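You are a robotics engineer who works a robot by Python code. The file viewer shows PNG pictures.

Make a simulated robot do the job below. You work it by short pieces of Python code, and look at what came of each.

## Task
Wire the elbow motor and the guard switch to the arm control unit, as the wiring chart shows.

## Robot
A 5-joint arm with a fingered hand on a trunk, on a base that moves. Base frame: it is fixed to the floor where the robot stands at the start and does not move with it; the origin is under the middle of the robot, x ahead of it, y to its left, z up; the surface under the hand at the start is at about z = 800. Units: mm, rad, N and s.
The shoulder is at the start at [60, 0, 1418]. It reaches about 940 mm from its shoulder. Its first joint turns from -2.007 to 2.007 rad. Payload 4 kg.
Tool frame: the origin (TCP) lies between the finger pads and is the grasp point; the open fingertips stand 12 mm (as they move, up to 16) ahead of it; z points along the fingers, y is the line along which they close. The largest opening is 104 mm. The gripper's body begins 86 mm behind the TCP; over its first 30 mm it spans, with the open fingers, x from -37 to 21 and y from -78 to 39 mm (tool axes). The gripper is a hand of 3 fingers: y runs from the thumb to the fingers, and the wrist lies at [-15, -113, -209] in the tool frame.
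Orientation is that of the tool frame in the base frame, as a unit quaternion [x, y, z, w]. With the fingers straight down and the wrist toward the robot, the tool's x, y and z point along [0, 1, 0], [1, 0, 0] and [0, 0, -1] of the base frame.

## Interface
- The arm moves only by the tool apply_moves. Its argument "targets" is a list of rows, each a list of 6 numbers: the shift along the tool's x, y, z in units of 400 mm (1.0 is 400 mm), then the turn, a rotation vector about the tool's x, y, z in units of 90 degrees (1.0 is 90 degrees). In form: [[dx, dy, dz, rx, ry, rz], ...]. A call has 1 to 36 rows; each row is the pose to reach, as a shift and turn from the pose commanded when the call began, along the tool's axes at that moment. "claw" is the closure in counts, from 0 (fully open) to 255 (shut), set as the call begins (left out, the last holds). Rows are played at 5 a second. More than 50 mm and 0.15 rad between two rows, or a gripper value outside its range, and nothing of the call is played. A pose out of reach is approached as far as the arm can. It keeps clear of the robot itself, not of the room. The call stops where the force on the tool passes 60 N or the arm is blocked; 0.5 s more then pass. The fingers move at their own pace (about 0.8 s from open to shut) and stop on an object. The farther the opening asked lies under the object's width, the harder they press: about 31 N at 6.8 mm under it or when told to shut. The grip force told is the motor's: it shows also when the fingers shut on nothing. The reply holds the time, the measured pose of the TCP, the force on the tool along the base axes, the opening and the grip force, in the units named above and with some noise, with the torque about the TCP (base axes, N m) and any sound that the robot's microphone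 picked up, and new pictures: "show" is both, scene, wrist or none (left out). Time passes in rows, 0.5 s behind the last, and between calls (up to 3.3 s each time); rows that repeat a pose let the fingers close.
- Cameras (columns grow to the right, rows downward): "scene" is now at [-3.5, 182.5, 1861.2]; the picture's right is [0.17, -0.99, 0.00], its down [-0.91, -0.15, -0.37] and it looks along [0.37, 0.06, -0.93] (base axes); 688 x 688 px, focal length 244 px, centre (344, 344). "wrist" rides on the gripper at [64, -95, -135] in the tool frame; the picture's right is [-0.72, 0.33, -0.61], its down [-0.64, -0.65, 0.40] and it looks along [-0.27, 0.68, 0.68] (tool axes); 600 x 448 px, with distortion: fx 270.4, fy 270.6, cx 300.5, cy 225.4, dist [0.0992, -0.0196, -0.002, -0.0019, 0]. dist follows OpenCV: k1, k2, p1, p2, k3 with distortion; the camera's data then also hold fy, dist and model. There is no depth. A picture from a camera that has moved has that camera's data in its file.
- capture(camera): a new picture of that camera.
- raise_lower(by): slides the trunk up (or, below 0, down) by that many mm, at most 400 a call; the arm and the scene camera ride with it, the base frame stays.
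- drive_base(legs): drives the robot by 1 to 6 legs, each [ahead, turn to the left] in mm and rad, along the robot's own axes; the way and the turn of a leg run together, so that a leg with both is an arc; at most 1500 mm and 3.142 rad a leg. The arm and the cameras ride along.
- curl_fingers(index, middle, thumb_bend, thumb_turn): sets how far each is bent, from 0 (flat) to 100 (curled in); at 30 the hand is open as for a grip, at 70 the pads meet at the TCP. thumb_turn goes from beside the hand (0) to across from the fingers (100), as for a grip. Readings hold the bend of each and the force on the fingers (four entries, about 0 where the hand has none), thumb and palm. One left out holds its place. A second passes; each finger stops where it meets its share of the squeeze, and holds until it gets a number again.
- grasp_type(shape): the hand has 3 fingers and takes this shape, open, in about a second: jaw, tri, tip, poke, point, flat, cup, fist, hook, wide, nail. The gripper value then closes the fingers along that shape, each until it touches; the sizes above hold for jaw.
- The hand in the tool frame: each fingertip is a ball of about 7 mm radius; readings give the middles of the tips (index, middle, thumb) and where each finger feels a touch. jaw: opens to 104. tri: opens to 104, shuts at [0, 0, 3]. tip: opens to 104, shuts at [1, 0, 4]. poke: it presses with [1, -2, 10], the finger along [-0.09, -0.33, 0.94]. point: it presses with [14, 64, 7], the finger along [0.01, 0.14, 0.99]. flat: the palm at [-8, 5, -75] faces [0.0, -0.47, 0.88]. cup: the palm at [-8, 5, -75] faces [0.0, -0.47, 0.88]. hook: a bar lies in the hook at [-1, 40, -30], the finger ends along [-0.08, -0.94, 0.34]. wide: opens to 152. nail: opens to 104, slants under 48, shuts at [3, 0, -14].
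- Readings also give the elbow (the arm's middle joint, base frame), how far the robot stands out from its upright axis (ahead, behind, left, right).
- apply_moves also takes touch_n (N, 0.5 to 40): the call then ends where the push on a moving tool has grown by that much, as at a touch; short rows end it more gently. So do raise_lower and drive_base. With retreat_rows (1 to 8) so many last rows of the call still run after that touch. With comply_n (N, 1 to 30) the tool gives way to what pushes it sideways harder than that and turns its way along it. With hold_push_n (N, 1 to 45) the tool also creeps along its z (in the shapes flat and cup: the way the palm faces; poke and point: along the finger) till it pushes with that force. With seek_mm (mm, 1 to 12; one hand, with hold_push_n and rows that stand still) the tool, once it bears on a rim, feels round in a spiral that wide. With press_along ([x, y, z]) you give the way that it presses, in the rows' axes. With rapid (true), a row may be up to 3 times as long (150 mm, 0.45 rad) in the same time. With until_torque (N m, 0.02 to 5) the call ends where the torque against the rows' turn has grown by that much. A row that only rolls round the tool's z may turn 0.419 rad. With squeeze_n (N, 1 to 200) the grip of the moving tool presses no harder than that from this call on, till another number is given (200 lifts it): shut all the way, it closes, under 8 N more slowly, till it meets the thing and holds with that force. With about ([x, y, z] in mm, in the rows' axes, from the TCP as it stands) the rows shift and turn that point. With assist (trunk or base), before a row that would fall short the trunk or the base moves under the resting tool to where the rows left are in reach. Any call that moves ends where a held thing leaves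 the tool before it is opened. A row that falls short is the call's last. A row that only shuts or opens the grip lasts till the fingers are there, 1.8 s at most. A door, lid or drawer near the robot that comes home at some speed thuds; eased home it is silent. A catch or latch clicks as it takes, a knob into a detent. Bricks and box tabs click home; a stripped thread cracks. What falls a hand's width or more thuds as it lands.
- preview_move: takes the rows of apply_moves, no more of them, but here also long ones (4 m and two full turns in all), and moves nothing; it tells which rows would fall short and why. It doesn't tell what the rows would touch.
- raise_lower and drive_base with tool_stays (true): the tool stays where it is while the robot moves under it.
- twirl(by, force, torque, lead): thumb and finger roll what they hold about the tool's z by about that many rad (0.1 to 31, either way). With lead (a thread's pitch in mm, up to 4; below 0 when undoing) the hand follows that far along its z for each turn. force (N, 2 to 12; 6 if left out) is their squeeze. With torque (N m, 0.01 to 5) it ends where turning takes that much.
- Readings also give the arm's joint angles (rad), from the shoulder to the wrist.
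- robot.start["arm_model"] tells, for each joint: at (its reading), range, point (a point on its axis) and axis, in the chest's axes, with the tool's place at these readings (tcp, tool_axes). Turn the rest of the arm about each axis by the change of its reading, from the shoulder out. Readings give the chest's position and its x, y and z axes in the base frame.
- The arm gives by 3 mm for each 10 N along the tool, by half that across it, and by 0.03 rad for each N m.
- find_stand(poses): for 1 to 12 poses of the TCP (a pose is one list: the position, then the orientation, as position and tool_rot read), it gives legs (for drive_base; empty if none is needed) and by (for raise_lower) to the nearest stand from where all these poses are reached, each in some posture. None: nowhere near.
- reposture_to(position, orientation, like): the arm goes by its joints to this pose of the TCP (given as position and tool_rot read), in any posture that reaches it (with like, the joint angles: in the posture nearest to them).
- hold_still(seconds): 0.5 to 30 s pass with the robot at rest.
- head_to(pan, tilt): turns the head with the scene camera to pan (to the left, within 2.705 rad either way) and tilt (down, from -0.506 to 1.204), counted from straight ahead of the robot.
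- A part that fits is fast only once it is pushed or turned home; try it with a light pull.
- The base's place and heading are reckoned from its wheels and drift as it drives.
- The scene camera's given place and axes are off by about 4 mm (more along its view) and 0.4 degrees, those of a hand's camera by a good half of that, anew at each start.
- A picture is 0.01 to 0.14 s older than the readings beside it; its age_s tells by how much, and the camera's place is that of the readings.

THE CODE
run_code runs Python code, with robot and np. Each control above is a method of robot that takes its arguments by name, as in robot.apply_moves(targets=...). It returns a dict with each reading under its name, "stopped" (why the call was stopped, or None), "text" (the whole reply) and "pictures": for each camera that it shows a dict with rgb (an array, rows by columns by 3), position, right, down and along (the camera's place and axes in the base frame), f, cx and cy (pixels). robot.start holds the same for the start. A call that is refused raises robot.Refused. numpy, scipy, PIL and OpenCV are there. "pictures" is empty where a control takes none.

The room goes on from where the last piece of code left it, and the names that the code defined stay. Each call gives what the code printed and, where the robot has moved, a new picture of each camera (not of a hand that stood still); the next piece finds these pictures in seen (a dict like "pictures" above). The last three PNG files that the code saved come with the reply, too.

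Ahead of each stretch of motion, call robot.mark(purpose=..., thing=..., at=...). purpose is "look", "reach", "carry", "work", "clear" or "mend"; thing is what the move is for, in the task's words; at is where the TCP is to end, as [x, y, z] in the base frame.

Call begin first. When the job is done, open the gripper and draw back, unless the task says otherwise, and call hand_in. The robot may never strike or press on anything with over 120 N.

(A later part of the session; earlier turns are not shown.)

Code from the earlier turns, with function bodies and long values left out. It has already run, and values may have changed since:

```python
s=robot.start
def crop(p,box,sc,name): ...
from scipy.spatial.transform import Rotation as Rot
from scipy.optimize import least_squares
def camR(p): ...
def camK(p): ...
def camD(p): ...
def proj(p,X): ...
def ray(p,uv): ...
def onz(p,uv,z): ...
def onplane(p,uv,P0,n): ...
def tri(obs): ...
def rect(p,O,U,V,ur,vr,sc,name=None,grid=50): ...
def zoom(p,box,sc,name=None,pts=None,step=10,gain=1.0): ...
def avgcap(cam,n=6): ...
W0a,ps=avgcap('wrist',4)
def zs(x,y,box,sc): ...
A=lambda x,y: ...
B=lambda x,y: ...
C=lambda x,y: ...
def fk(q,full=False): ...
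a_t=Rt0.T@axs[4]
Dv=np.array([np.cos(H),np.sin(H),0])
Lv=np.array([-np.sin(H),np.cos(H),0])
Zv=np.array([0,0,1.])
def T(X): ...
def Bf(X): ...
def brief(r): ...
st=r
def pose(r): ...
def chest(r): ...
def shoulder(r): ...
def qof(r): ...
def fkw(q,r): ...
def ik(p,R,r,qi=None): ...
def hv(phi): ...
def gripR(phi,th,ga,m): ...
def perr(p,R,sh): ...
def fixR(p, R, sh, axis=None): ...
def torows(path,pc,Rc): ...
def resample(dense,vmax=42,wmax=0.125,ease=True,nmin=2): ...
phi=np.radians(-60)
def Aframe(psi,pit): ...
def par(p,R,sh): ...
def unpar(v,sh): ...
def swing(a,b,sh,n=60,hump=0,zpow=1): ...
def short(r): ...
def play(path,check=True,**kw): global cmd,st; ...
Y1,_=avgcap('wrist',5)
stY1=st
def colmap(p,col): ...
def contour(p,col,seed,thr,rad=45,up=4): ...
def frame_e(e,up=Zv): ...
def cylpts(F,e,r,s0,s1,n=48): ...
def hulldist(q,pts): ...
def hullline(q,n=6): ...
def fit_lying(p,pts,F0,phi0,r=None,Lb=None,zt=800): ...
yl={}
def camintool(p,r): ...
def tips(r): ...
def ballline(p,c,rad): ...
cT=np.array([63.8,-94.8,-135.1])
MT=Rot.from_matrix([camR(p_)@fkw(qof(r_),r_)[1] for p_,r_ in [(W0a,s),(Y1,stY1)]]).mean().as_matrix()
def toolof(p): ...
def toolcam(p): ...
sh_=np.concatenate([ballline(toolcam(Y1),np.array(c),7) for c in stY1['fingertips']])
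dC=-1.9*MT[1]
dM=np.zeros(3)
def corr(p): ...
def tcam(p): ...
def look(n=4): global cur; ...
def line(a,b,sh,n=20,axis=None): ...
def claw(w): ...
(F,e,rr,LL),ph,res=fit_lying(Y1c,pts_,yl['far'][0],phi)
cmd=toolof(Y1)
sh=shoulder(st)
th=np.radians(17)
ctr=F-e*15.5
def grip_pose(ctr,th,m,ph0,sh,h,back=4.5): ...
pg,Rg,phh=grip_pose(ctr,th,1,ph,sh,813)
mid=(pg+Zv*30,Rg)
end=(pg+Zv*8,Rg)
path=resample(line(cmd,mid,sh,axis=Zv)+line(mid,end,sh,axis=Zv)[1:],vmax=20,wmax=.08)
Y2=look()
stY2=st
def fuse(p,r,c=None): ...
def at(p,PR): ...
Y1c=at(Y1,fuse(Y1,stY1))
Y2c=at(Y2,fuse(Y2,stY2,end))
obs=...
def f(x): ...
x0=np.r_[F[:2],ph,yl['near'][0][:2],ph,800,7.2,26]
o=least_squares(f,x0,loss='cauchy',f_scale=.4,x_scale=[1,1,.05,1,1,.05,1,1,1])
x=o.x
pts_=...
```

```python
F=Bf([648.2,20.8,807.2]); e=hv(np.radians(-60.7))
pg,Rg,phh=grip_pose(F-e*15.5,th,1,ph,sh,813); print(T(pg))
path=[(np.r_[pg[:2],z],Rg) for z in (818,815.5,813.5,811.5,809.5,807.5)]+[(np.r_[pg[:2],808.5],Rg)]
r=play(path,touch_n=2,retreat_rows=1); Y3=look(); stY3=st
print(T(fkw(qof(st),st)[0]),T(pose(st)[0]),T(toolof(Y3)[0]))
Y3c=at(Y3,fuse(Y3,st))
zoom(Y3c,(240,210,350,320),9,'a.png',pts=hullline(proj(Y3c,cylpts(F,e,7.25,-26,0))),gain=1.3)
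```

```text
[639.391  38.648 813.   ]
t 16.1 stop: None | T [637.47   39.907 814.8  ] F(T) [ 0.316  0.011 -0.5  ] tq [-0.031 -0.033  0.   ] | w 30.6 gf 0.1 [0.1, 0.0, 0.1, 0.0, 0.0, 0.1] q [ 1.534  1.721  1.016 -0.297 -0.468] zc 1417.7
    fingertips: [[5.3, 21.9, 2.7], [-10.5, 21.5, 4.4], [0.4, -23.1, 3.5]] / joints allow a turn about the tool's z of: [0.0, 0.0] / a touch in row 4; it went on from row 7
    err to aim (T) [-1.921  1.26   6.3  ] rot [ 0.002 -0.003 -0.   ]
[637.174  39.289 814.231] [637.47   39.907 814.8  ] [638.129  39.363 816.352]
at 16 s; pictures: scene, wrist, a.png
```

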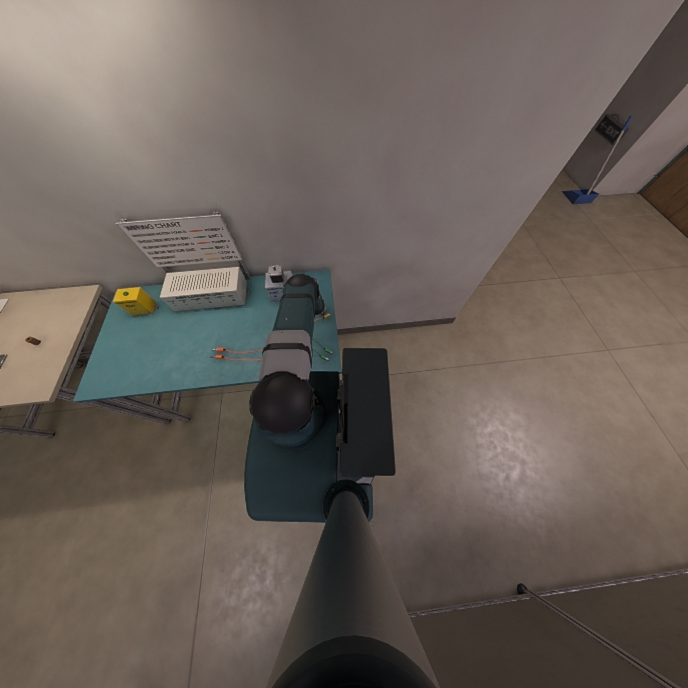

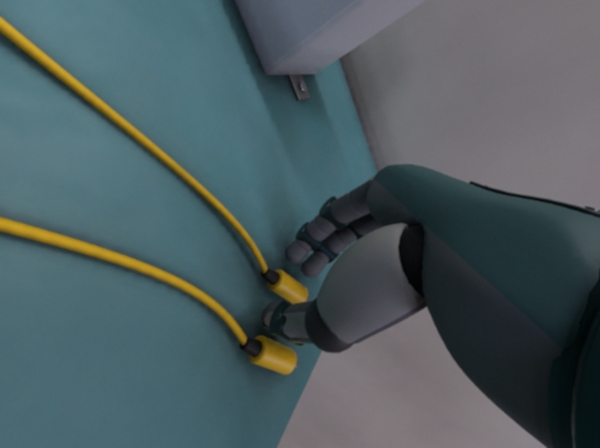

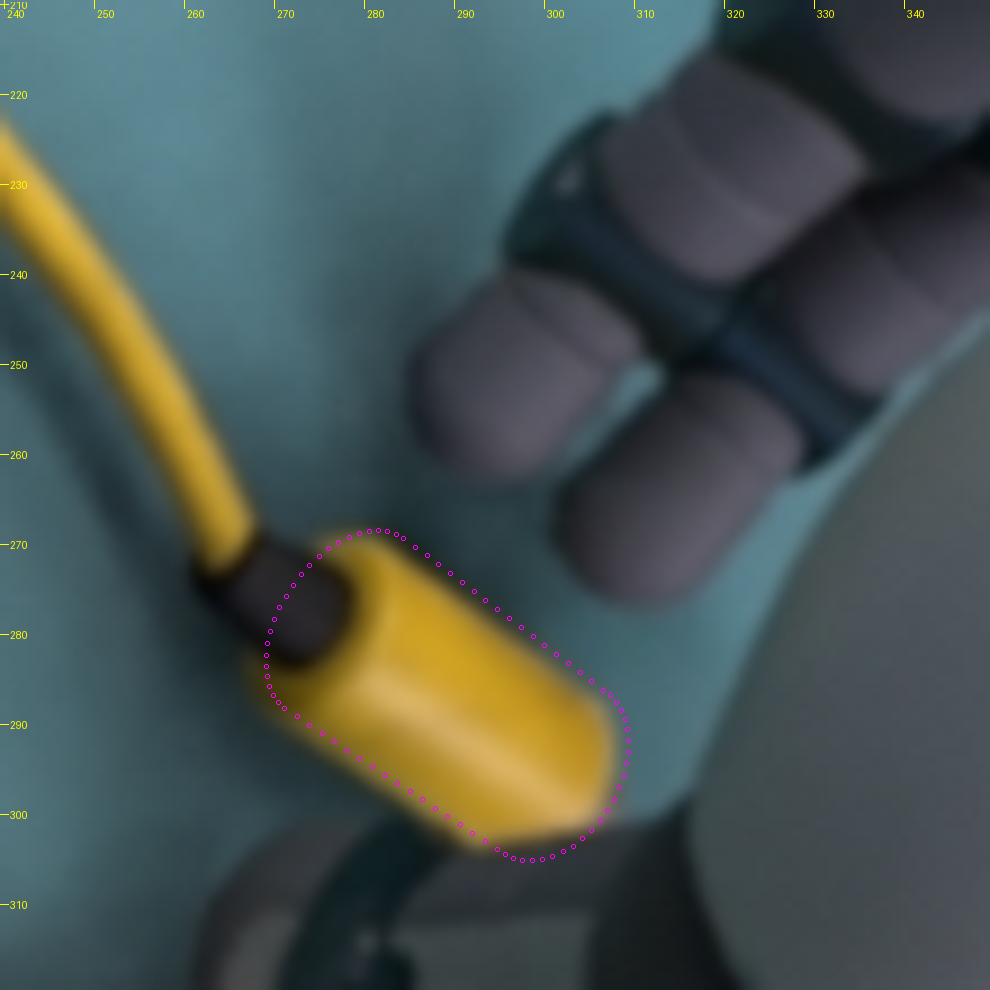

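```python
cur=fuse(Y3,st); print(T(cur[0]))
(F,e,r_,L_),ph,res=fit_lying(Y3c,contour(Y3c,'y',(289,287),.25),F,ph,r=7.25,Lb=26); print(T(F),np.degrees(ph),res)
M=frame_e(e)
print('tips in plug frame',(cur[0]+np.array(st['fingertips'])@cur[1].T-F)@M,'TCP',(cur[0]-F)@M)
print(st['text'])
```

```text
[637.591  39.52  815.128]
[646.316  21.469 807.25 ] -61.73353351492555 0.26386435847959433
tips in plug frame [[-19.451  23.18    3.799]
 [ -4.304  19.393   6.783]
 [-24.422 -21.816   4.359]] TCP [-20.03    0.864   7.878]
time_s: 16.1
position: [611.4, -184.8, 814.8]
tool_rot: [0.727, 0.67, -0.107, 0.101]
ft_force: [0.3, -0.1, -0.5]
ft_torque: [-0.04, -0.02, 0.0]
grip_width: 30.6
grip_force: 0.1
shape: jaw
bend: [59.0, 58.0, 59.0, 100.0]
finger forces: [0.1, 0.0, 0.1, 0.0, 0.0, 0.1]
fingertips: [[5.3, 21.9, 2.7], [-10.5, 21.5, 4.4], [0.4, -23.1, 3.5]]
joint angles: [1.534, 1.721, 0.0, 1.016, 0.0, -0.297, -0.468]
elbow: [346.2, -51.4, 1331.1]
joints allow a turn about the tool's z of: [0.0, 0.0]
a touch in row 4; it went on from row 7
trunk travel left (down, up): [-931.0, 59.0]
robot x, y, heading: [19.7, 33.3, 1.084]
stands out: [286.0, 286.0, 326.0, 686.0]
chest position: [19.9, 36.7, 1417.7]
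chest axes: [[0.4682, 0.8836, 0.0], [-0.8836, 0.4682, 0.0001], [0.0001, -0.0001, 1.0]]
head pan, tilt: [-1.55, 1.1]
stops so far: 1
at 16 s; pictures: none, as the robot has not moved
```

```python
cmd=cur
pg=cur[0]-Zv*1.8; Rg=fixR(pg,cur[1],sh,Zv)
r=play([(pg,Rg)],check=False)
r=play([(pg,Rg)]*2,check=False,claw=255)
Y4=look(); stY4=st
zoom(Y4,(240,210,350,320),9,'a.png',gain=1.3)
```

```text
t 16.6 stop: None | T [638.442  40.162 813.9  ] F(T) [0.316 0.011 0.1  ] tq [-0.016  0.015  0.   ] | w 30.6 gf 0.0 [0.1, 0.0, 0.0, 0.1, 0.1, 0.0] q [ 1.534  1.724  1.009 -0.295 -0.468] zc 1417.7
    fingertips: [[5.3, 21.9, 2.7], [-10.5, 21.5, 4.4], [0.4, -23.1, 3.5]] / joints allow a turn about the tool's z of: [0.0, 0.0]
    err to aim (T) [0.852 0.642 0.572] rot [ 0.001 -0.001  0.   ]
t 18.1 stop: None | T [638.349  40.127 814.4  ] F(T) [-0.715 -0.373  1.6  ] tq [-0.001  0.032  0.01 ] | w 8.2 gf 7.9 [3.4, 2.9, 0.0, 0.0, 7.0, 0.0] q [ 1.534  1.723  1.011 -0.297 -0.468] zc 1417.7
    mean force: [0.42, -0.02, 1.16] / fingertips: [[5.3, 8.7, 4.3], [-10.7, 10.6, 4.1], [0.6, -13.9, 2.8]] / touch: [[6.4, 4.0, 5.1], [-12.0, 5.5, 7.6], [1.0, -7.6, 3.7]] / joints allow a turn about the tool's z of: [0.0, 0.0]
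    err to aim (T) [0.758 0.608 1.072] rot [ 0.001 -0.001  0.   ]
at 18 s; pictures: scene, wrist, a.png
```

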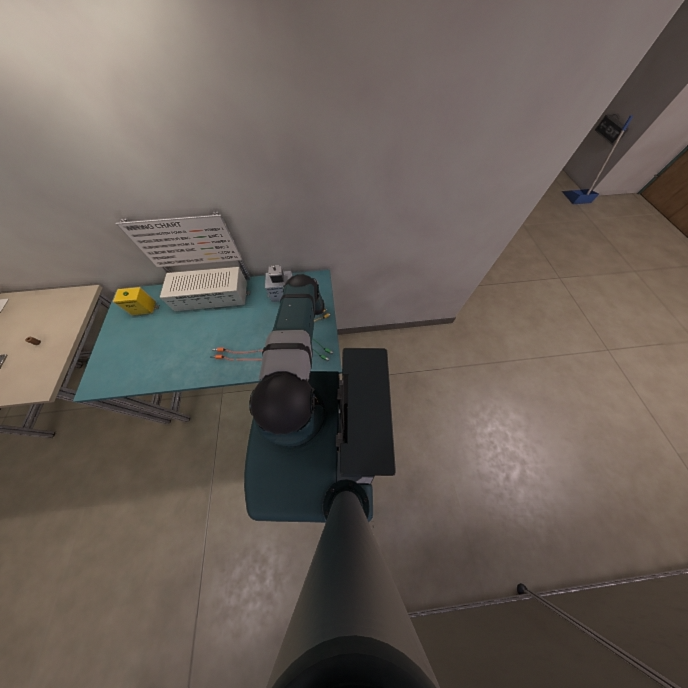

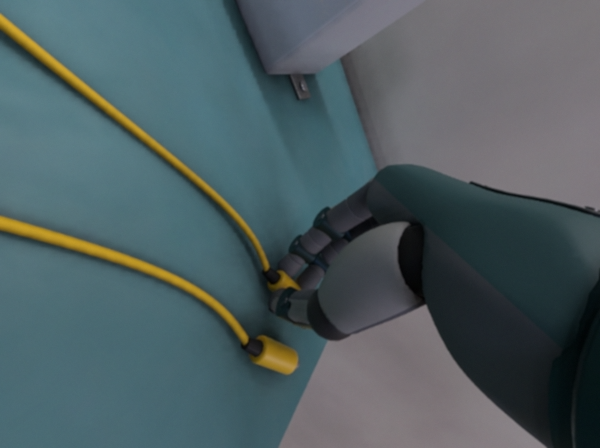

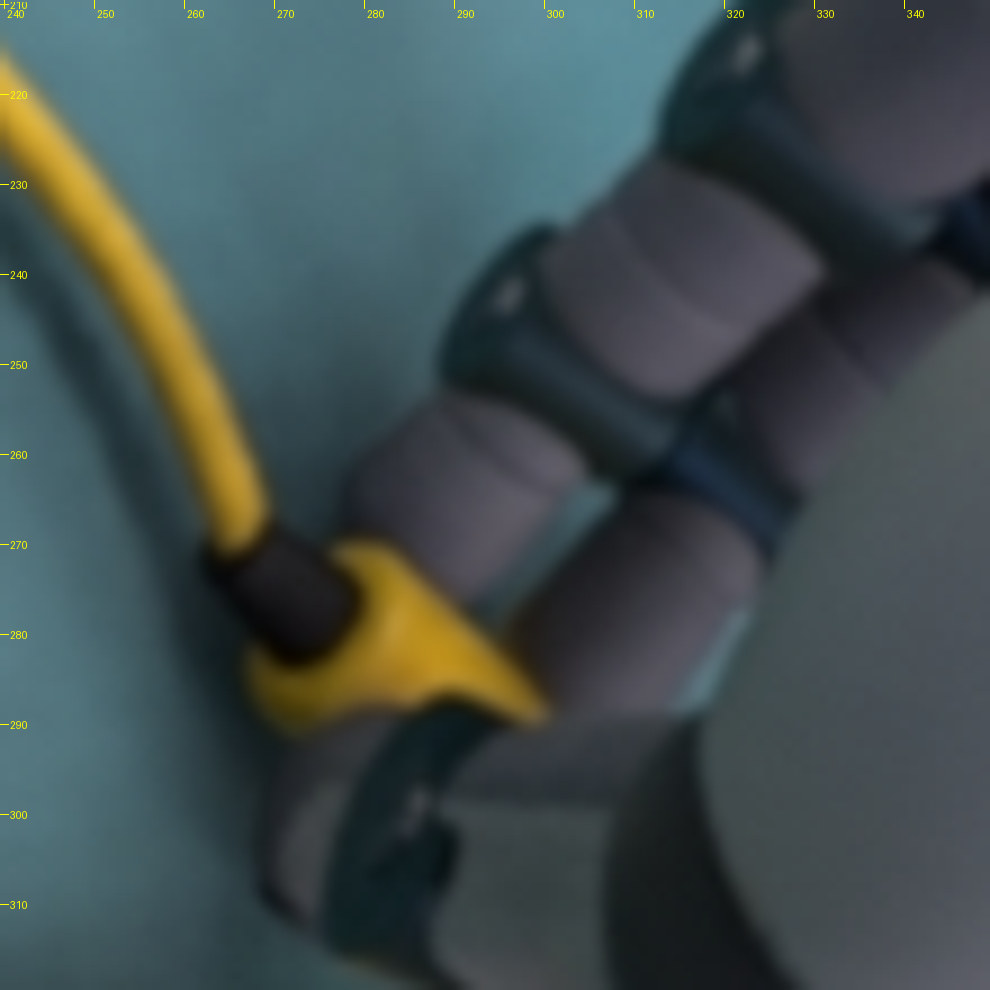

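```python
def insR(p,e_t,sh,phi=0.,R0=None,pit=0.):
    # tool orientation that lays the plug axis e_t (tool frame) along the socket axis and is reachable
    ew=hv(phi)*np.cos(pit)+Zv*np.sin(pit)
    up_t=-a_t-(-a_t@e_t)*e_t; up_t/=np.linalg.norm(up_t)
    R=frame_e(ew)@frame_e(e_t,up_t).T
    return fixR(p,R,sh,ew)
e_t0=np.array([-np.cos(th),0,np.sin(th)])
shY=Bf([75,670,1218]); pI=Bf([690,958,850]); RI=insR(pI,e_t0,shY); vI=par(pI,RI,shY); print(vI,np.degrees(vI[[0,3,4]]),T(RI.T))
v0=par(*cmd,sh); print(v0)
vc=np.array([v0[0]+0.05,530,885,vI[3],vI[4]]); car=unpar(vc,sh); print(T(car[0]),T(car[1]@e_t0))
up1=(cmd[0]+Zv*20,cmd[1])
path=[(cmd[0]+Zv*6,cmd[1]),(cmd[0]+Zv*16,cmd[1])]+resample(swing((cmd[0]+Zv*16,cmd[1]),car,sh,zpow=.7),vmax=25,wmax=.11)
robot.mark(purpose='carry',thing='yellow lead, first plug',at=list(np.round(Bf([680,958,850]))))
r=play(path); Y5=look(); stY5=st
zoom(Y5,(240,210,350,320),9,'a.png',gain=1.3)
```

```text
[  0.124 640.85  850.      1.304  -1.257] [  7.133  74.732 -72.04 ] [[-0.956 -0.151 -0.25 ]
 [ 0.     0.857 -0.516]
 [ 0.292 -0.493 -0.819]]
[ -0.45  503.867 813.328   0.867  -0.468]
[579.47   46.941 885.   ] [ 0.866 -0.501  0.   ]
t 19.5 stop: stopped in row 5: the held thing left the tool; the commanded pose is now the measured one | T [635.025  40.171 837.3  ] F(T) [ 0.362 -0.399  0.5  ] tq [-0.009 -0.003  0.   ] | w 0.0 gf 10.2 [0.0, 0.0, 0.1, 0.0, 0.1, 0.0] q [ 1.531  1.639  1.11  -0.283 -0.518] zc 1417.7
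    fingertips: [[6.7, 4.1, 5.0], [-11.0, 4.3, 4.5], [0.5, -7.1, 3.3]] / joints allow a turn about the tool's z of: [0.0, 0.0] / stopped in row 5: the held thing left the tool; the commanded pose is now the measured one
    err to aim (T) [ 55.553  -6.769 -47.7  ] rot [ 0.31  -0.413 -0.709]
at 19 s; pictures: scene, wrist, a.png
```

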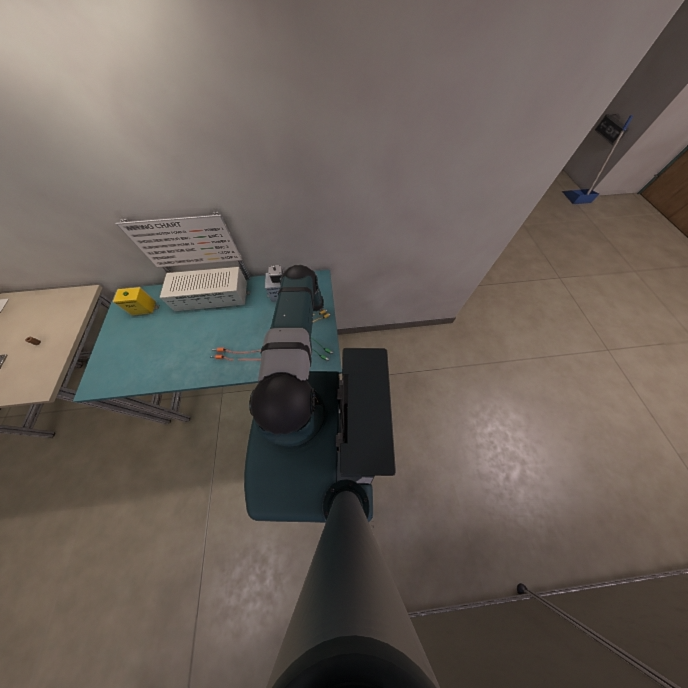

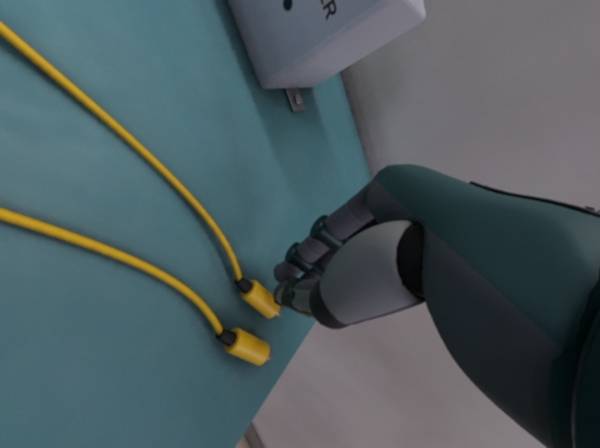

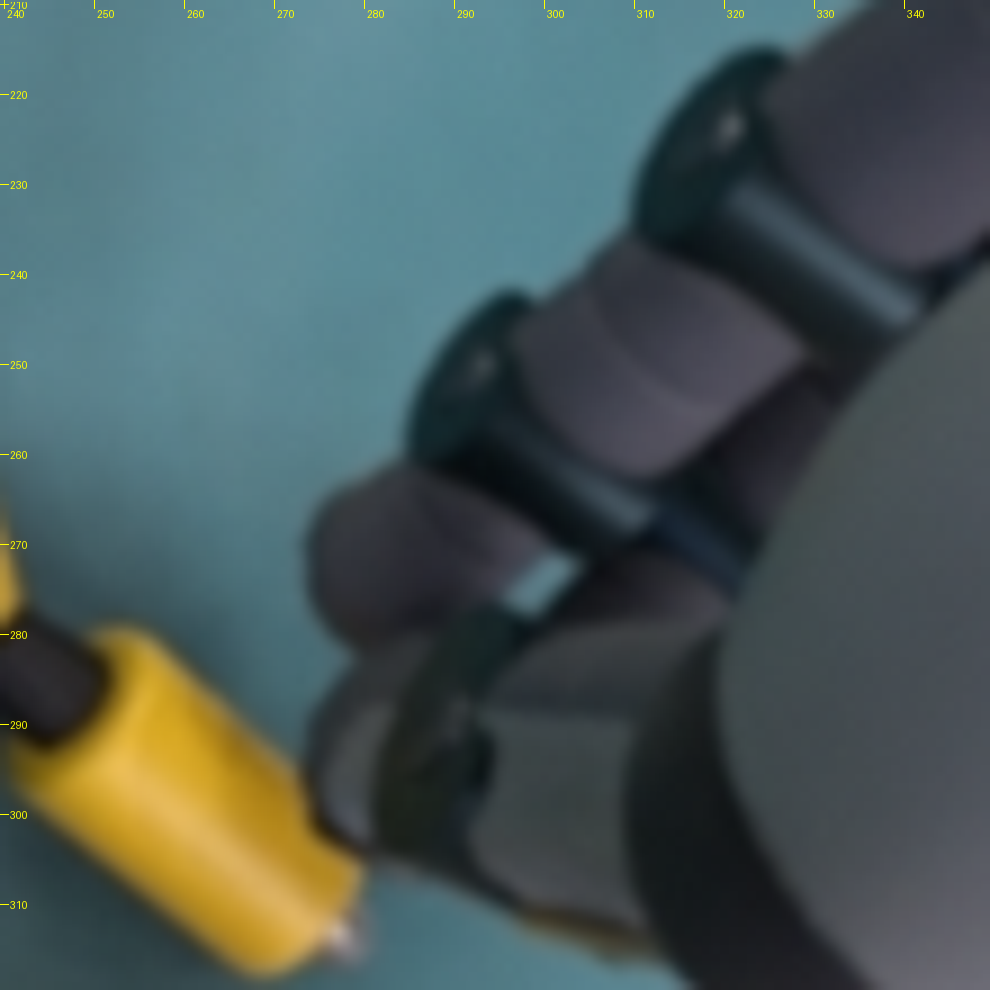

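```python
cur=fuse(Y5,st); Y5c=at(Y5,cur); print(T(cur[0]))
(F,e,r_,L_),ph,res=fit_lying(Y5c,contour(Y5c,'y',(260,299),.25),F,ph-.2,r=7.25,Lb=26); print(T(F),np.degrees(ph),res)
(F2,e2,r_,L_),ph2,res=fit_lying(Y5c,contour(Y5c,'y',(248,347),.25),yl['near'][0],phi,r=7.25,Lb=26); print(T(F2),np.degrees(ph2),res)
zoom(Y5c,(210,250,320,370),8,'a.png',pts=np.r_[hullline(proj(Y5c,cylpts(F,e,7.25,-26,0))),hullline(proj(Y5c,cylpts(F2,e2,7.25,-26,0)))],gain=1.3)
th=np.radians(12)
pg,Rg,phh=grip_pose(F-e*15.5,th,1,ph,sh,812); print(T(pg),np.degrees(phh))
print((pg+np.array([[5.5,22,4],[-10.6,22,4.3],[0.4,-23,3.3]])@Rg.T-F)@frame_e(e))
print((pg+np.array([[0.4,-23,3.3]])@Rg.T-F2)@frame_e(e2))
```

```text
[635.091  40.505 836.757]
[652.456  16.916 807.25 ] -71.40771271157998 10.186204651048797
[612.459   1.492 807.25 ] -60.442367773452744 0.23107272012359203
[646.781  36.047 812.   ] -80.62686475914484
[[-20.907  23.165  -0.306]
 [ -5.3    20.632   2.748]
 [-23.336 -22.029   1.439]]
[[-20.786  25.212   1.439]]
at 19 s; pictures: a.png
```

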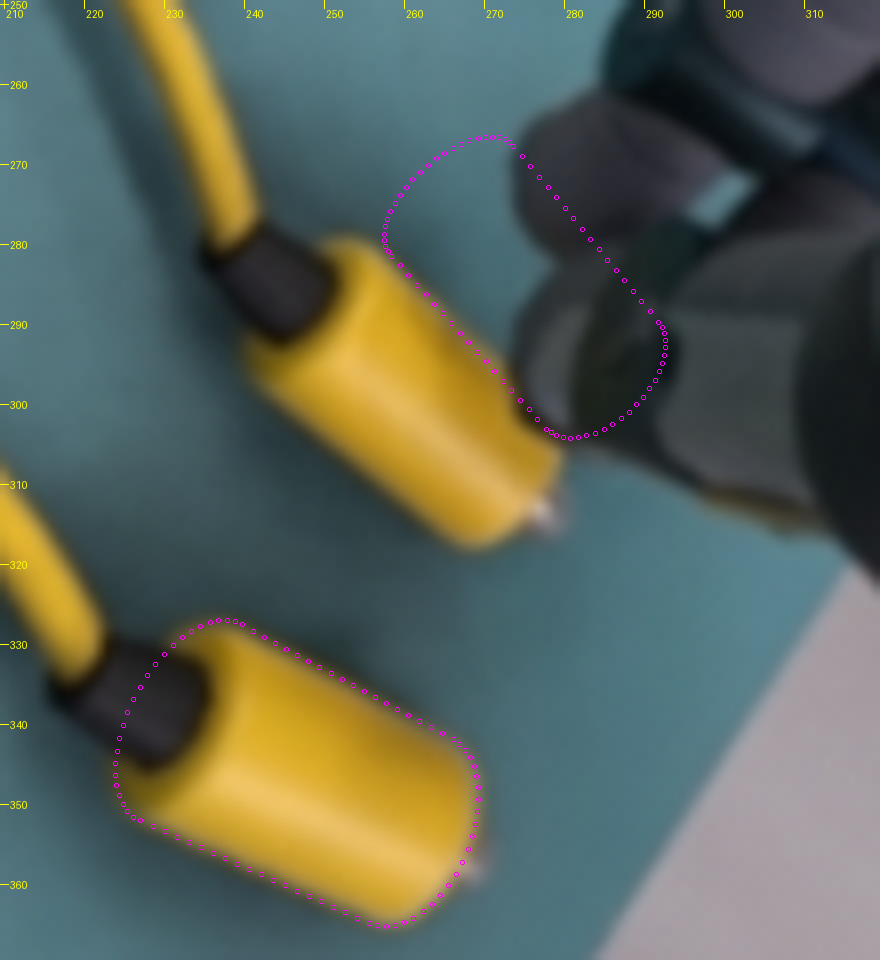

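```python
def fitplug(p,col,seed,phi0,r,Lb,thr=.25,rad=45):
    pts_=contour(p,col,seed,thr,rad); c0=onz(p,seed,800+r); best=None
    for dp in (-.25,0,.25):
        o=fit_lying(p,pts_,c0+hv(phi0+dp)*Lb/2,phi0+dp,r=r,Lb=Lb)
        if best is None or o[2]<best[2]: best=o
    return best[0][0],best[0][1],best[1],best[2]
F,e,ph,res=fitplug(Y5c,'y',(260,299),np.radians(-72),7.25,26); print(T(F),np.degrees(ph),res)
zoom(Y5c,(210,250,320,370),8,'a.png',pts=np.r_[hullline(proj(Y5c,cylpts(F,e,7.25,-26,0))),proj(Y5c,[F+e*k for k in (0,4,8,12)])],gain=1.3)
pg,Rg,phh=grip_pose(F-e*15.5,th,1,ph,sh,812); print(T(pg),np.degrees(phh))
print((pg+np.array([[5.5,22,4],[-10.6,22,4.3],[0.4,-23,3.3]])@Rg.T-F)@frame_e(e))
print((pg+np.array([[0.4,-23,3.3]])@Rg.T-F2)@frame_e(e2))
```

```text
[635.734  18.284 807.25 ] -66.54211966062947 0.19513155717065445
[628.838  36.944 812.   ] -80.71944712974341
[[-18.884  23.546  -0.306]
 [ -3.555  19.674   2.748]
 [-25.21  -21.27    1.439]]
[[-30.453  10.059   1.439]]
at 19 s; pictures: a.png
```

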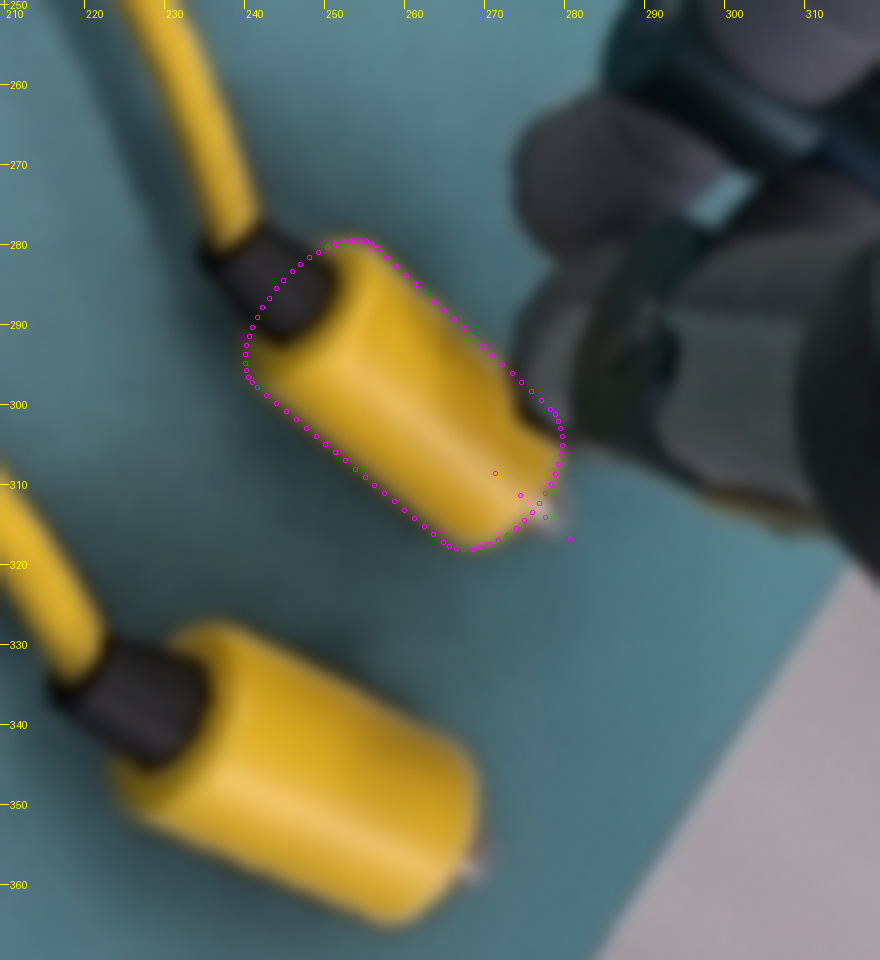

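```python
pg,Rg,phh=grip_pose(F-e*15.5+np.cross(Zv,e)*2.2,th,1,ph,sh,812)
cmd=cur
path=[(np.r_[cur[0][:2]*.4+pg[:2]*.6,837],None),(np.r_[pg[:2],834],Rg),(np.r_[pg[:2],828],Rg),(np.r_[pg[:2],821],Rg),(np.r_[pg[:2],816],Rg)]
path[0]=(path[0][0],fixR(path[0][0],Rot.from_matrix([cur[1],Rg]).mean([.4,.6]).as_matrix(),sh,Zv))
robot.mark(purpose='mend',thing='yellow lead, first plug',at=list(np.round(pg)))
r=play(path,claw=claw(25)); Y6=look(); cur=fuse(Y6,st,cmd); Y6c=at(Y6,cur)
F,e,ph,res=fitplug(Y6c,'y',proj(Y6c,F-e*17)[0],ph,7.25,26); print(T(F),np.degrees(ph),res)
M=frame_e(e); print('tips',(cur[0]+np.array(st['fingertips'])@cur[1].T-F)@M,'TCP',(cur[0]-F)@M)
zoom(Y6c,(230,220,340,360),8,'a.png',pts=hullline(proj(Y6c,cylpts(F,e,7.25,-26,0))),gain=1.3)
```

```text
t 20.9 stop: None | T [630.552  39.575 816.   ] F(T) [ 0.303 -0.528 -0.5  ] tq [ 0.02  -0.025 -0.01 ] | w 26.2 gf 0.2 [0.1, 0.0, 0.0, 0.1, 0.0, 0.0] q [ 1.546  1.703  1.04  -0.278 -0.335] zc 1417.7
    fingertips: [[6.4, 20.1, 5.0], [-11.5, 20.0, 4.6], [-0.6, -20.8, 1.9]] / joints allow a turn about the tool's z of: [0.0, 0.0]
    err to aim (T) [-0.297  1.757  0.   ] rot [ 0.001 -0.002 -0.006]
[635.616  18.599 807.25 ] -66.91253651345949 0.4526256617786757
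tips [[-20.446  24.162   2.701]
 [ -3.553  19.869   6.796]
 [-24.25  -17.04    7.097]] TCP [-20.204   3.383   8.875]
at 21 s; pictures: scene, wrist, a.png
```

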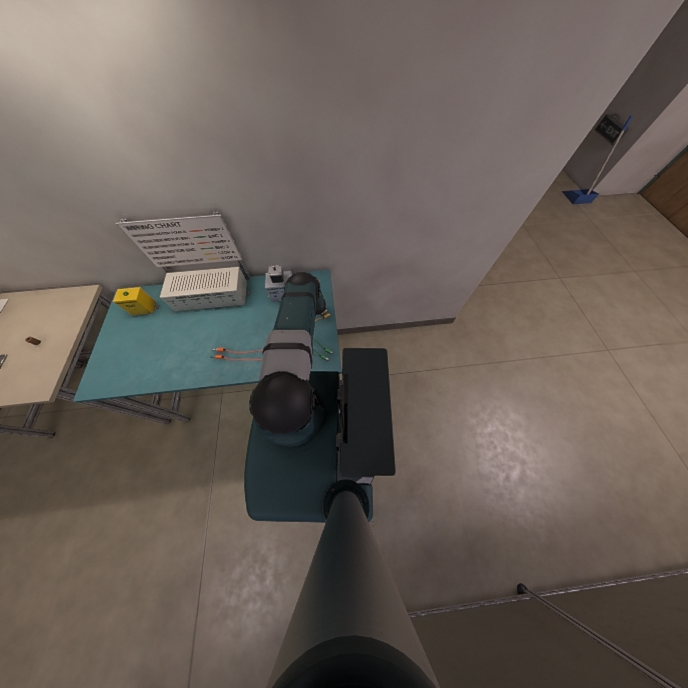

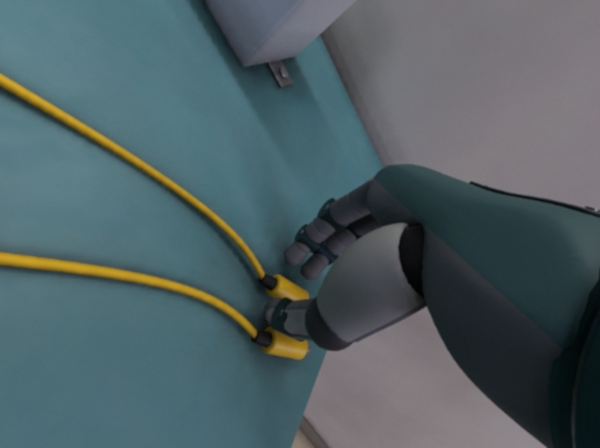

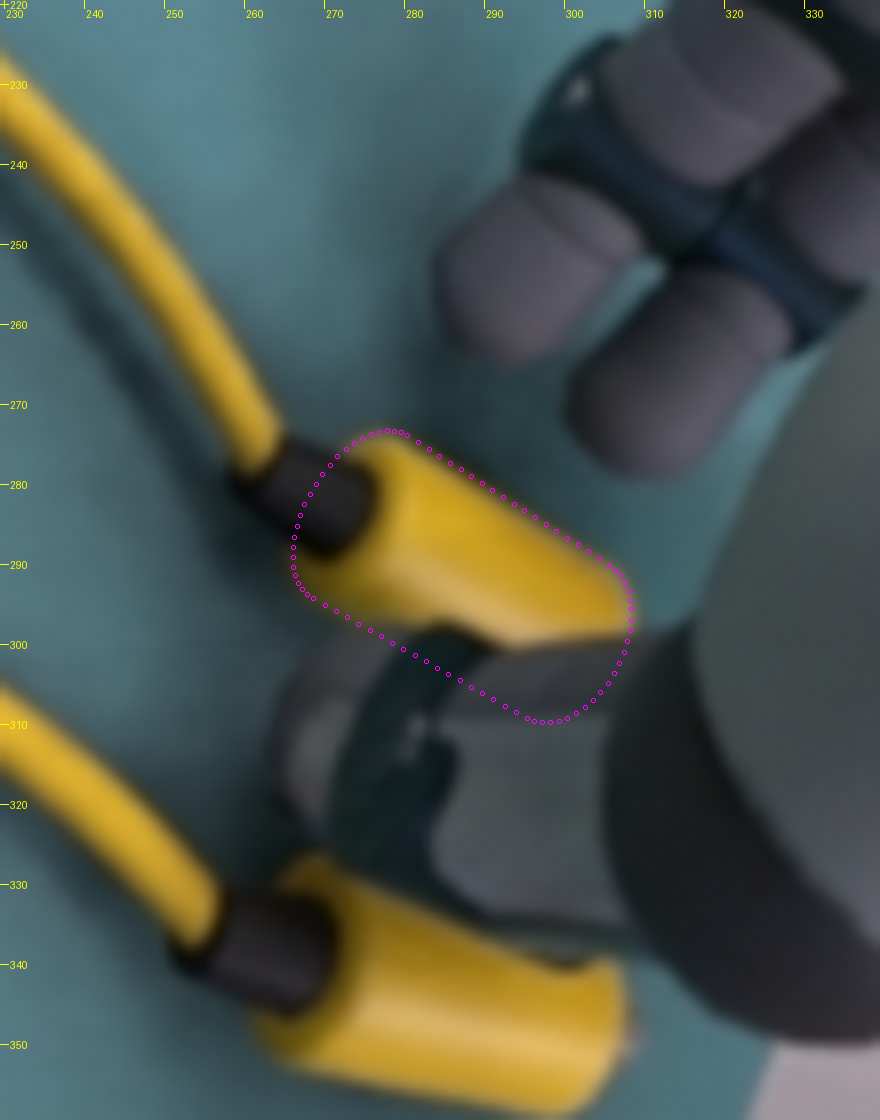

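```python
Rg=fixR(cmd[0],gripR(phh,th,np.radians(3),1),sh,Zv)
p1=cmd[0]-Zv*1.5
r=play([(p1,Rg)]*5,check=False,hold_push_n=4,press_along=list(cmd[1].T@-Zv))
Y7=look(); cur=fuse(Y7,st); Y7c=at(Y7,cur); print(T(cur[0]))
F,e,ph,res=fitplug(Y7c,'y',proj(Y7c,F-e*17+Zv*3)[0],ph,7.25,26); print(T(F),np.degrees(ph),res)
M=frame_e(e); print('tips',(cur[0]+np.array(st['fingertips'])@cur[1].T-F)@M,'TCP',(cur[0]-F)@M)
zoom(Y7c,(230,220,340,360),8,'a.png',pts=hullline(proj(Y7c,cylpts(F,e,7.25,-26,0))),gain=1.3)
```

```text
t 22.0 stop: None | T [631.627  38.694 813.2  ] F(T) [-1.238  1.033  4.9  ] tq [-0.023  0.119  0.01 ] | w 27.0 gf 0.1 [0.0, 0.0, 0.0, 0.0, 4.9, 0.0] q [ 1.546  1.716  1.054 -0.347 -0.316] zc 1417.7
    mean force: [-0.48, 0.96, 3.78] / fingertips: [[6.4, 20.1, 5.0], [-11.5, 20.0, 4.6], [-0.6, -20.8, 1.9]] / touch: [-, -, [4.4, -23.7, 12.1]] / joints allow a turn about the tool's z of: [0.0, 0.0]
    err to aim (T) [ 0.778  0.876 -1.3  ] rot [ 0.003  0.005 -0.002]
[630.926  38.944 813.558]
[635.608  18.779 807.25 ] -67.29089554011908 0.4114843853260197
tips [[-20.405  24.502   1.071]
 [ -3.591  19.871   5.124]
 [-24.62  -16.818   3.577]] TCP [-20.409   3.466   6.308]
at 22 s; pictures: scene, wrist, a.png
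```

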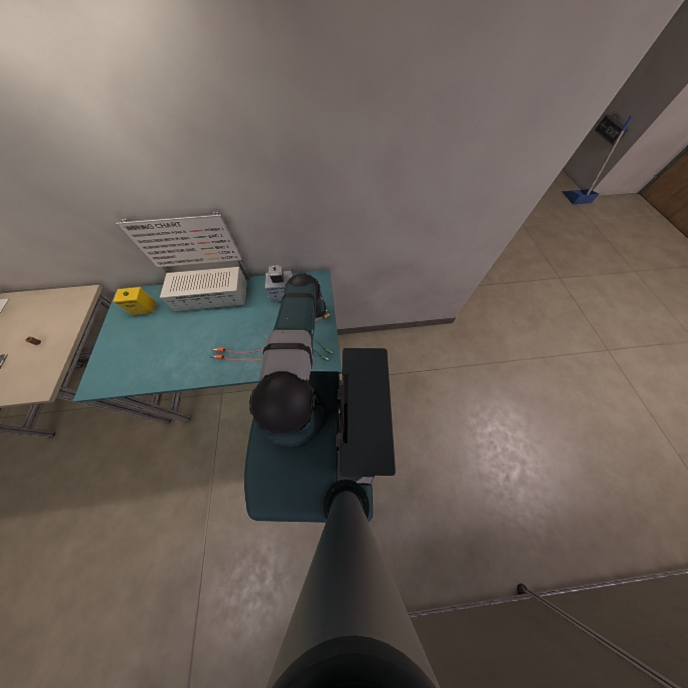

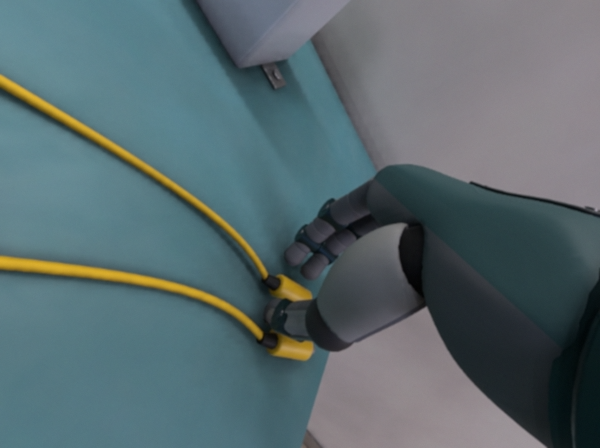

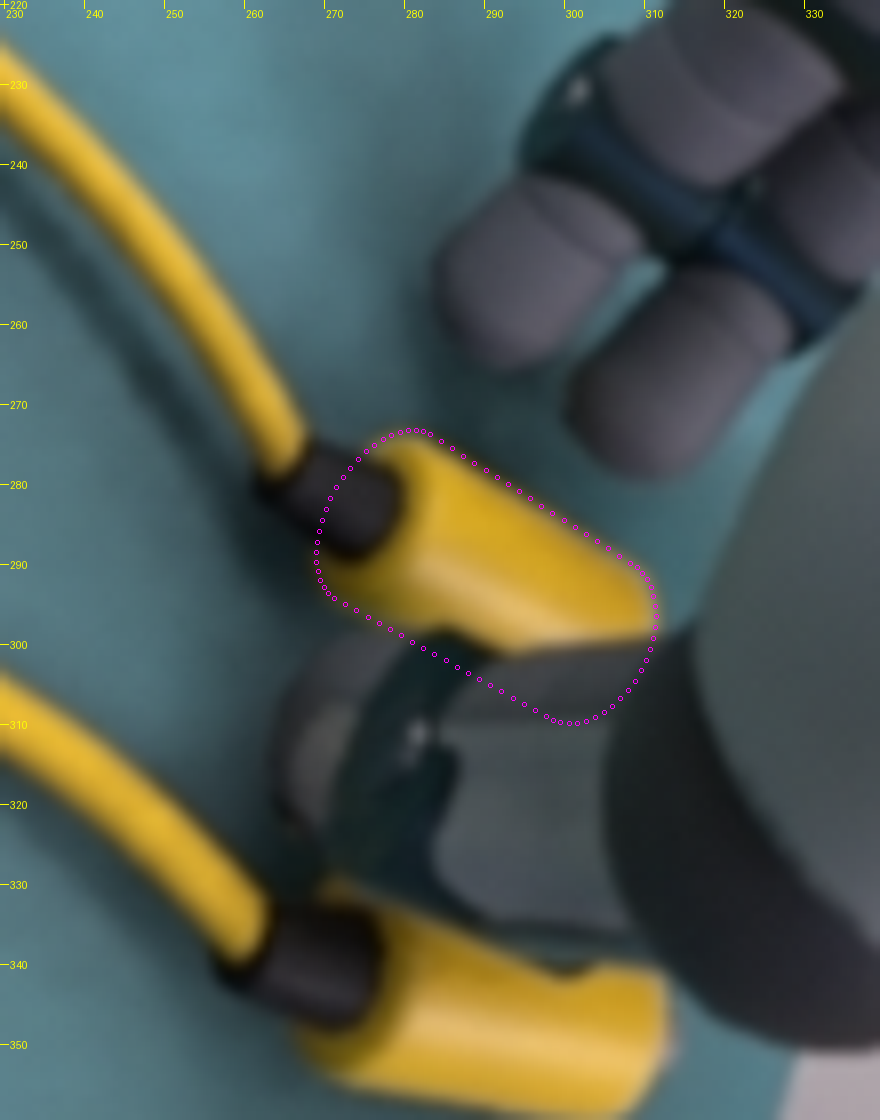

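```python
th=np.radians(10)
p1=cur[0]+hv(phh)*0.8-np.cross(Zv,e)*0.8; p1[2]=813.2
Rg=fixR(p1,gripR(phh,th,np.radians(-1),1),sh,Zv)
cmd=(cur[0]-Zv*0.8,cur[1])
r=play([(p1,Rg)]*4,check=False,hold_push_n=4,press_along=list(cmd[1].T@-Zv))
cmd=pose(st)
r=play([cmd]*4,check=False,claw=255,hold_push_n=4,press_along=list(cmd[1].T@-Zv))
Y8=look(); cur=fuse(Y8,st); print(T(cur[0]))
zoom(Y8,(240,220,340,340),9,'a.png',gain=1.3)
```

```text
t 23.3 stop: None | T [631.978  38.611 813.5  ] F(T) [0.308 1.181 5.2  ] tq [ 0.022 -0.088  0.03 ] | w 25.9 gf 0.0 [5.2, 0.0, 0.1, 0.0, 0.0, 0.1] q [ 1.548  1.714  1.016 -0.246 -0.291] zc 1417.7
    mean force: [0.86, 0.77, 4.19] / fingertips: [[5.0, 19.4, 3.8], [-11.5, 20.0, 4.6], [-0.6, -20.8, 1.9]] / touch: [[9.4, 20.2, 12.5], -, -] / joints allow a turn about the tool's z of: [0.0, 0.0]
    err to aim (T) [1.659 0.766 0.3  ] rot [-0.    -0.011 -0.002]
t 24.8 stop: None | T [630.454  37.831 814.4  ] F(T) [-0.015 -1.393  5.5  ] tq [-0.019 -0.007 -0.02 ] | w 8.3 gf 31.2 [16.9, 8.2, 0.0, 0.0, 27.6, 0.1] q [ 1.55   1.712  1.018 -0.243 -0.293] zc 1417.7
    mean force: [0.75, -0.01, 3.84] / fingertips: [[6.4, 8.5, 3.3], [-9.6, 11.2, 3.0], [-0.7, -10.9, 2.0]] / touch: [[5.8, 5.7, 5.1], [-12.1, 8.1, 7.5], [0.8, -7.0, 3.7]] / joints allow a turn about the tool's z of: [0.0, 0.0]
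    err to aim (T) [-1.524 -0.78   0.9  ] rot [0.    0.005 0.002]
[630.214  36.966 814.044]
at 25 s; pictures: scene, wrist, a.png
```

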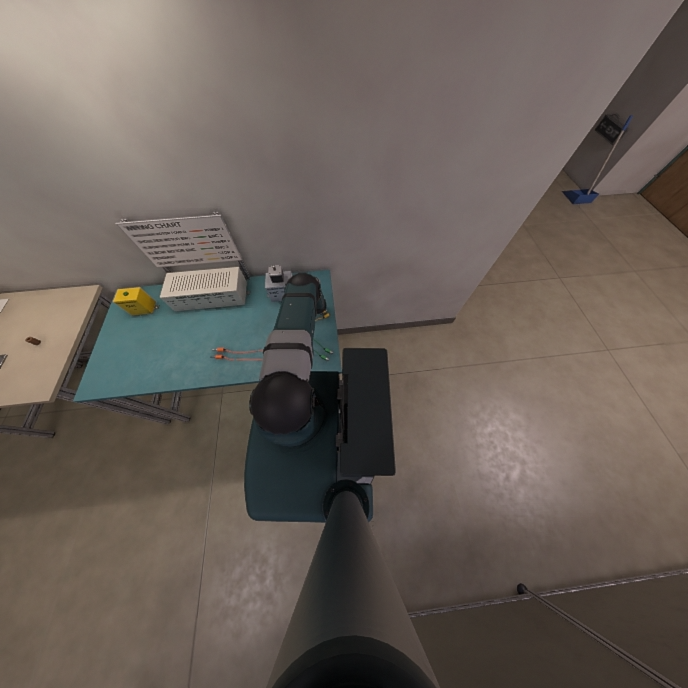

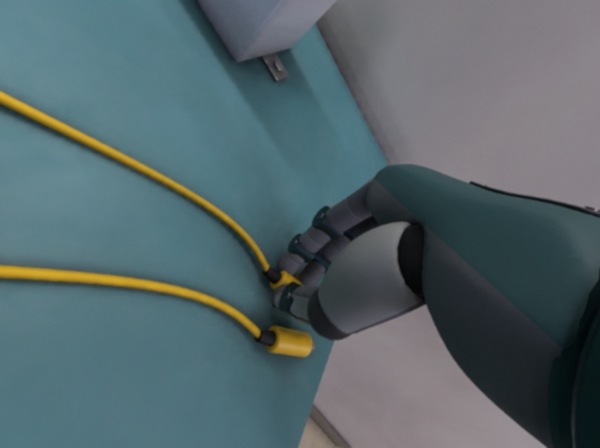

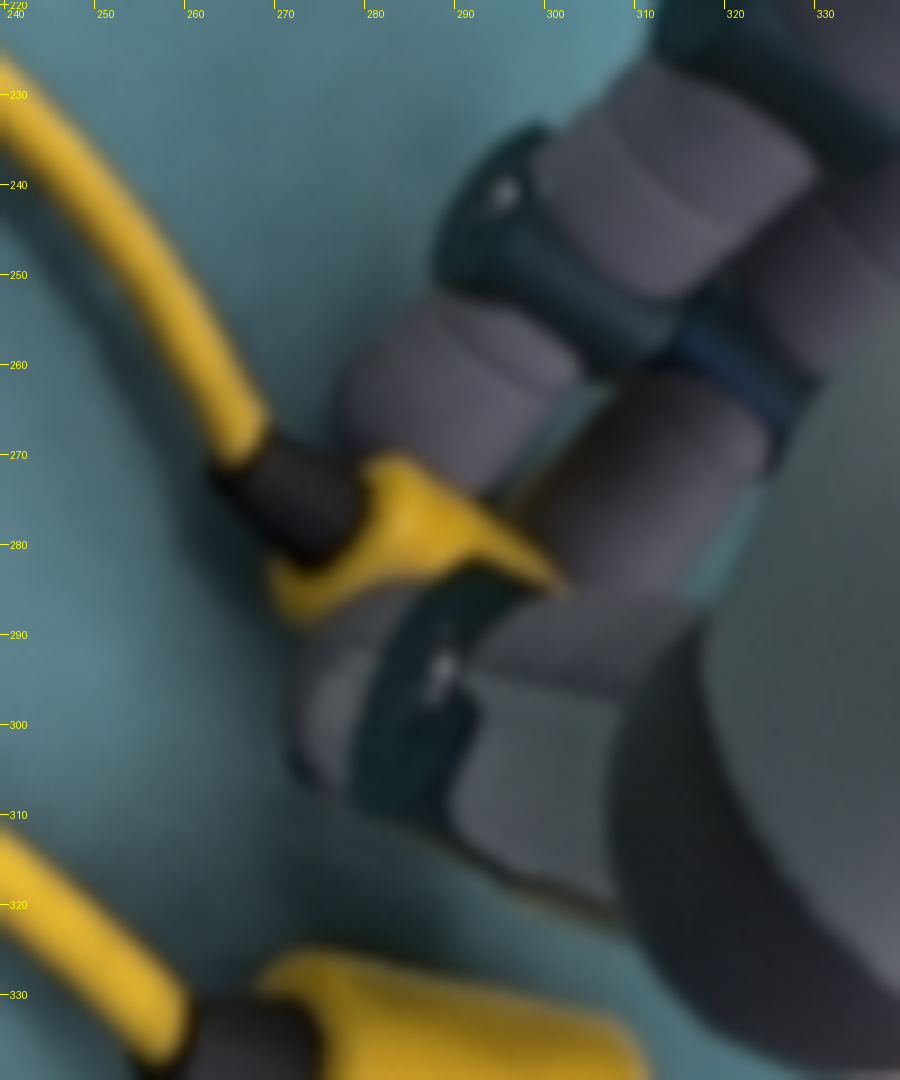

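```python
cmd=(cur[0]-Zv*1,cur[1])
robot.mark(purpose='carry',thing='yellow lead, first plug',at=list(np.round(Bf([680,958,850]))))
r=play([(cur[0]+Zv*h,fixR(cur[0]+Zv*h,cur[1],sh)) for h in (4,11,18)],check=False)
Y9=look(); stY9=st
zoom(Y9,(240,220,340,340),9,'a.png',gain=1.3)
```

```text
t 25.9 stop: None | T [629.329  37.413 830.6  ] F(T) [-0.621 -0.338 -0.2  ] tq [-0.027 -0.042 -0.01 ] | w 8.2 gf 30.7 [16.5, 7.9, 0.0, 0.0, 25.8, 0.1] q [ 1.55   1.649  1.096 -0.258 -0.293] zc 1417.7
    fingertips: [[6.4, 8.5, 3.3], [-10.8, 12.2, 2.6], [-0.7, -10.9, 2.0]] / touch: [[6.4, 5.7, 5.2], [-11.9, 8.7, 7.2], [0.7, -5.6, 2.6]] / joints allow a turn about the tool's z of: [0.0, 0.0]
    err to aim (T) [-0.885  0.447 -1.444] rot [0.001 0.001 0.002]
at 26 s; pictures: scene, wrist, a.png
```

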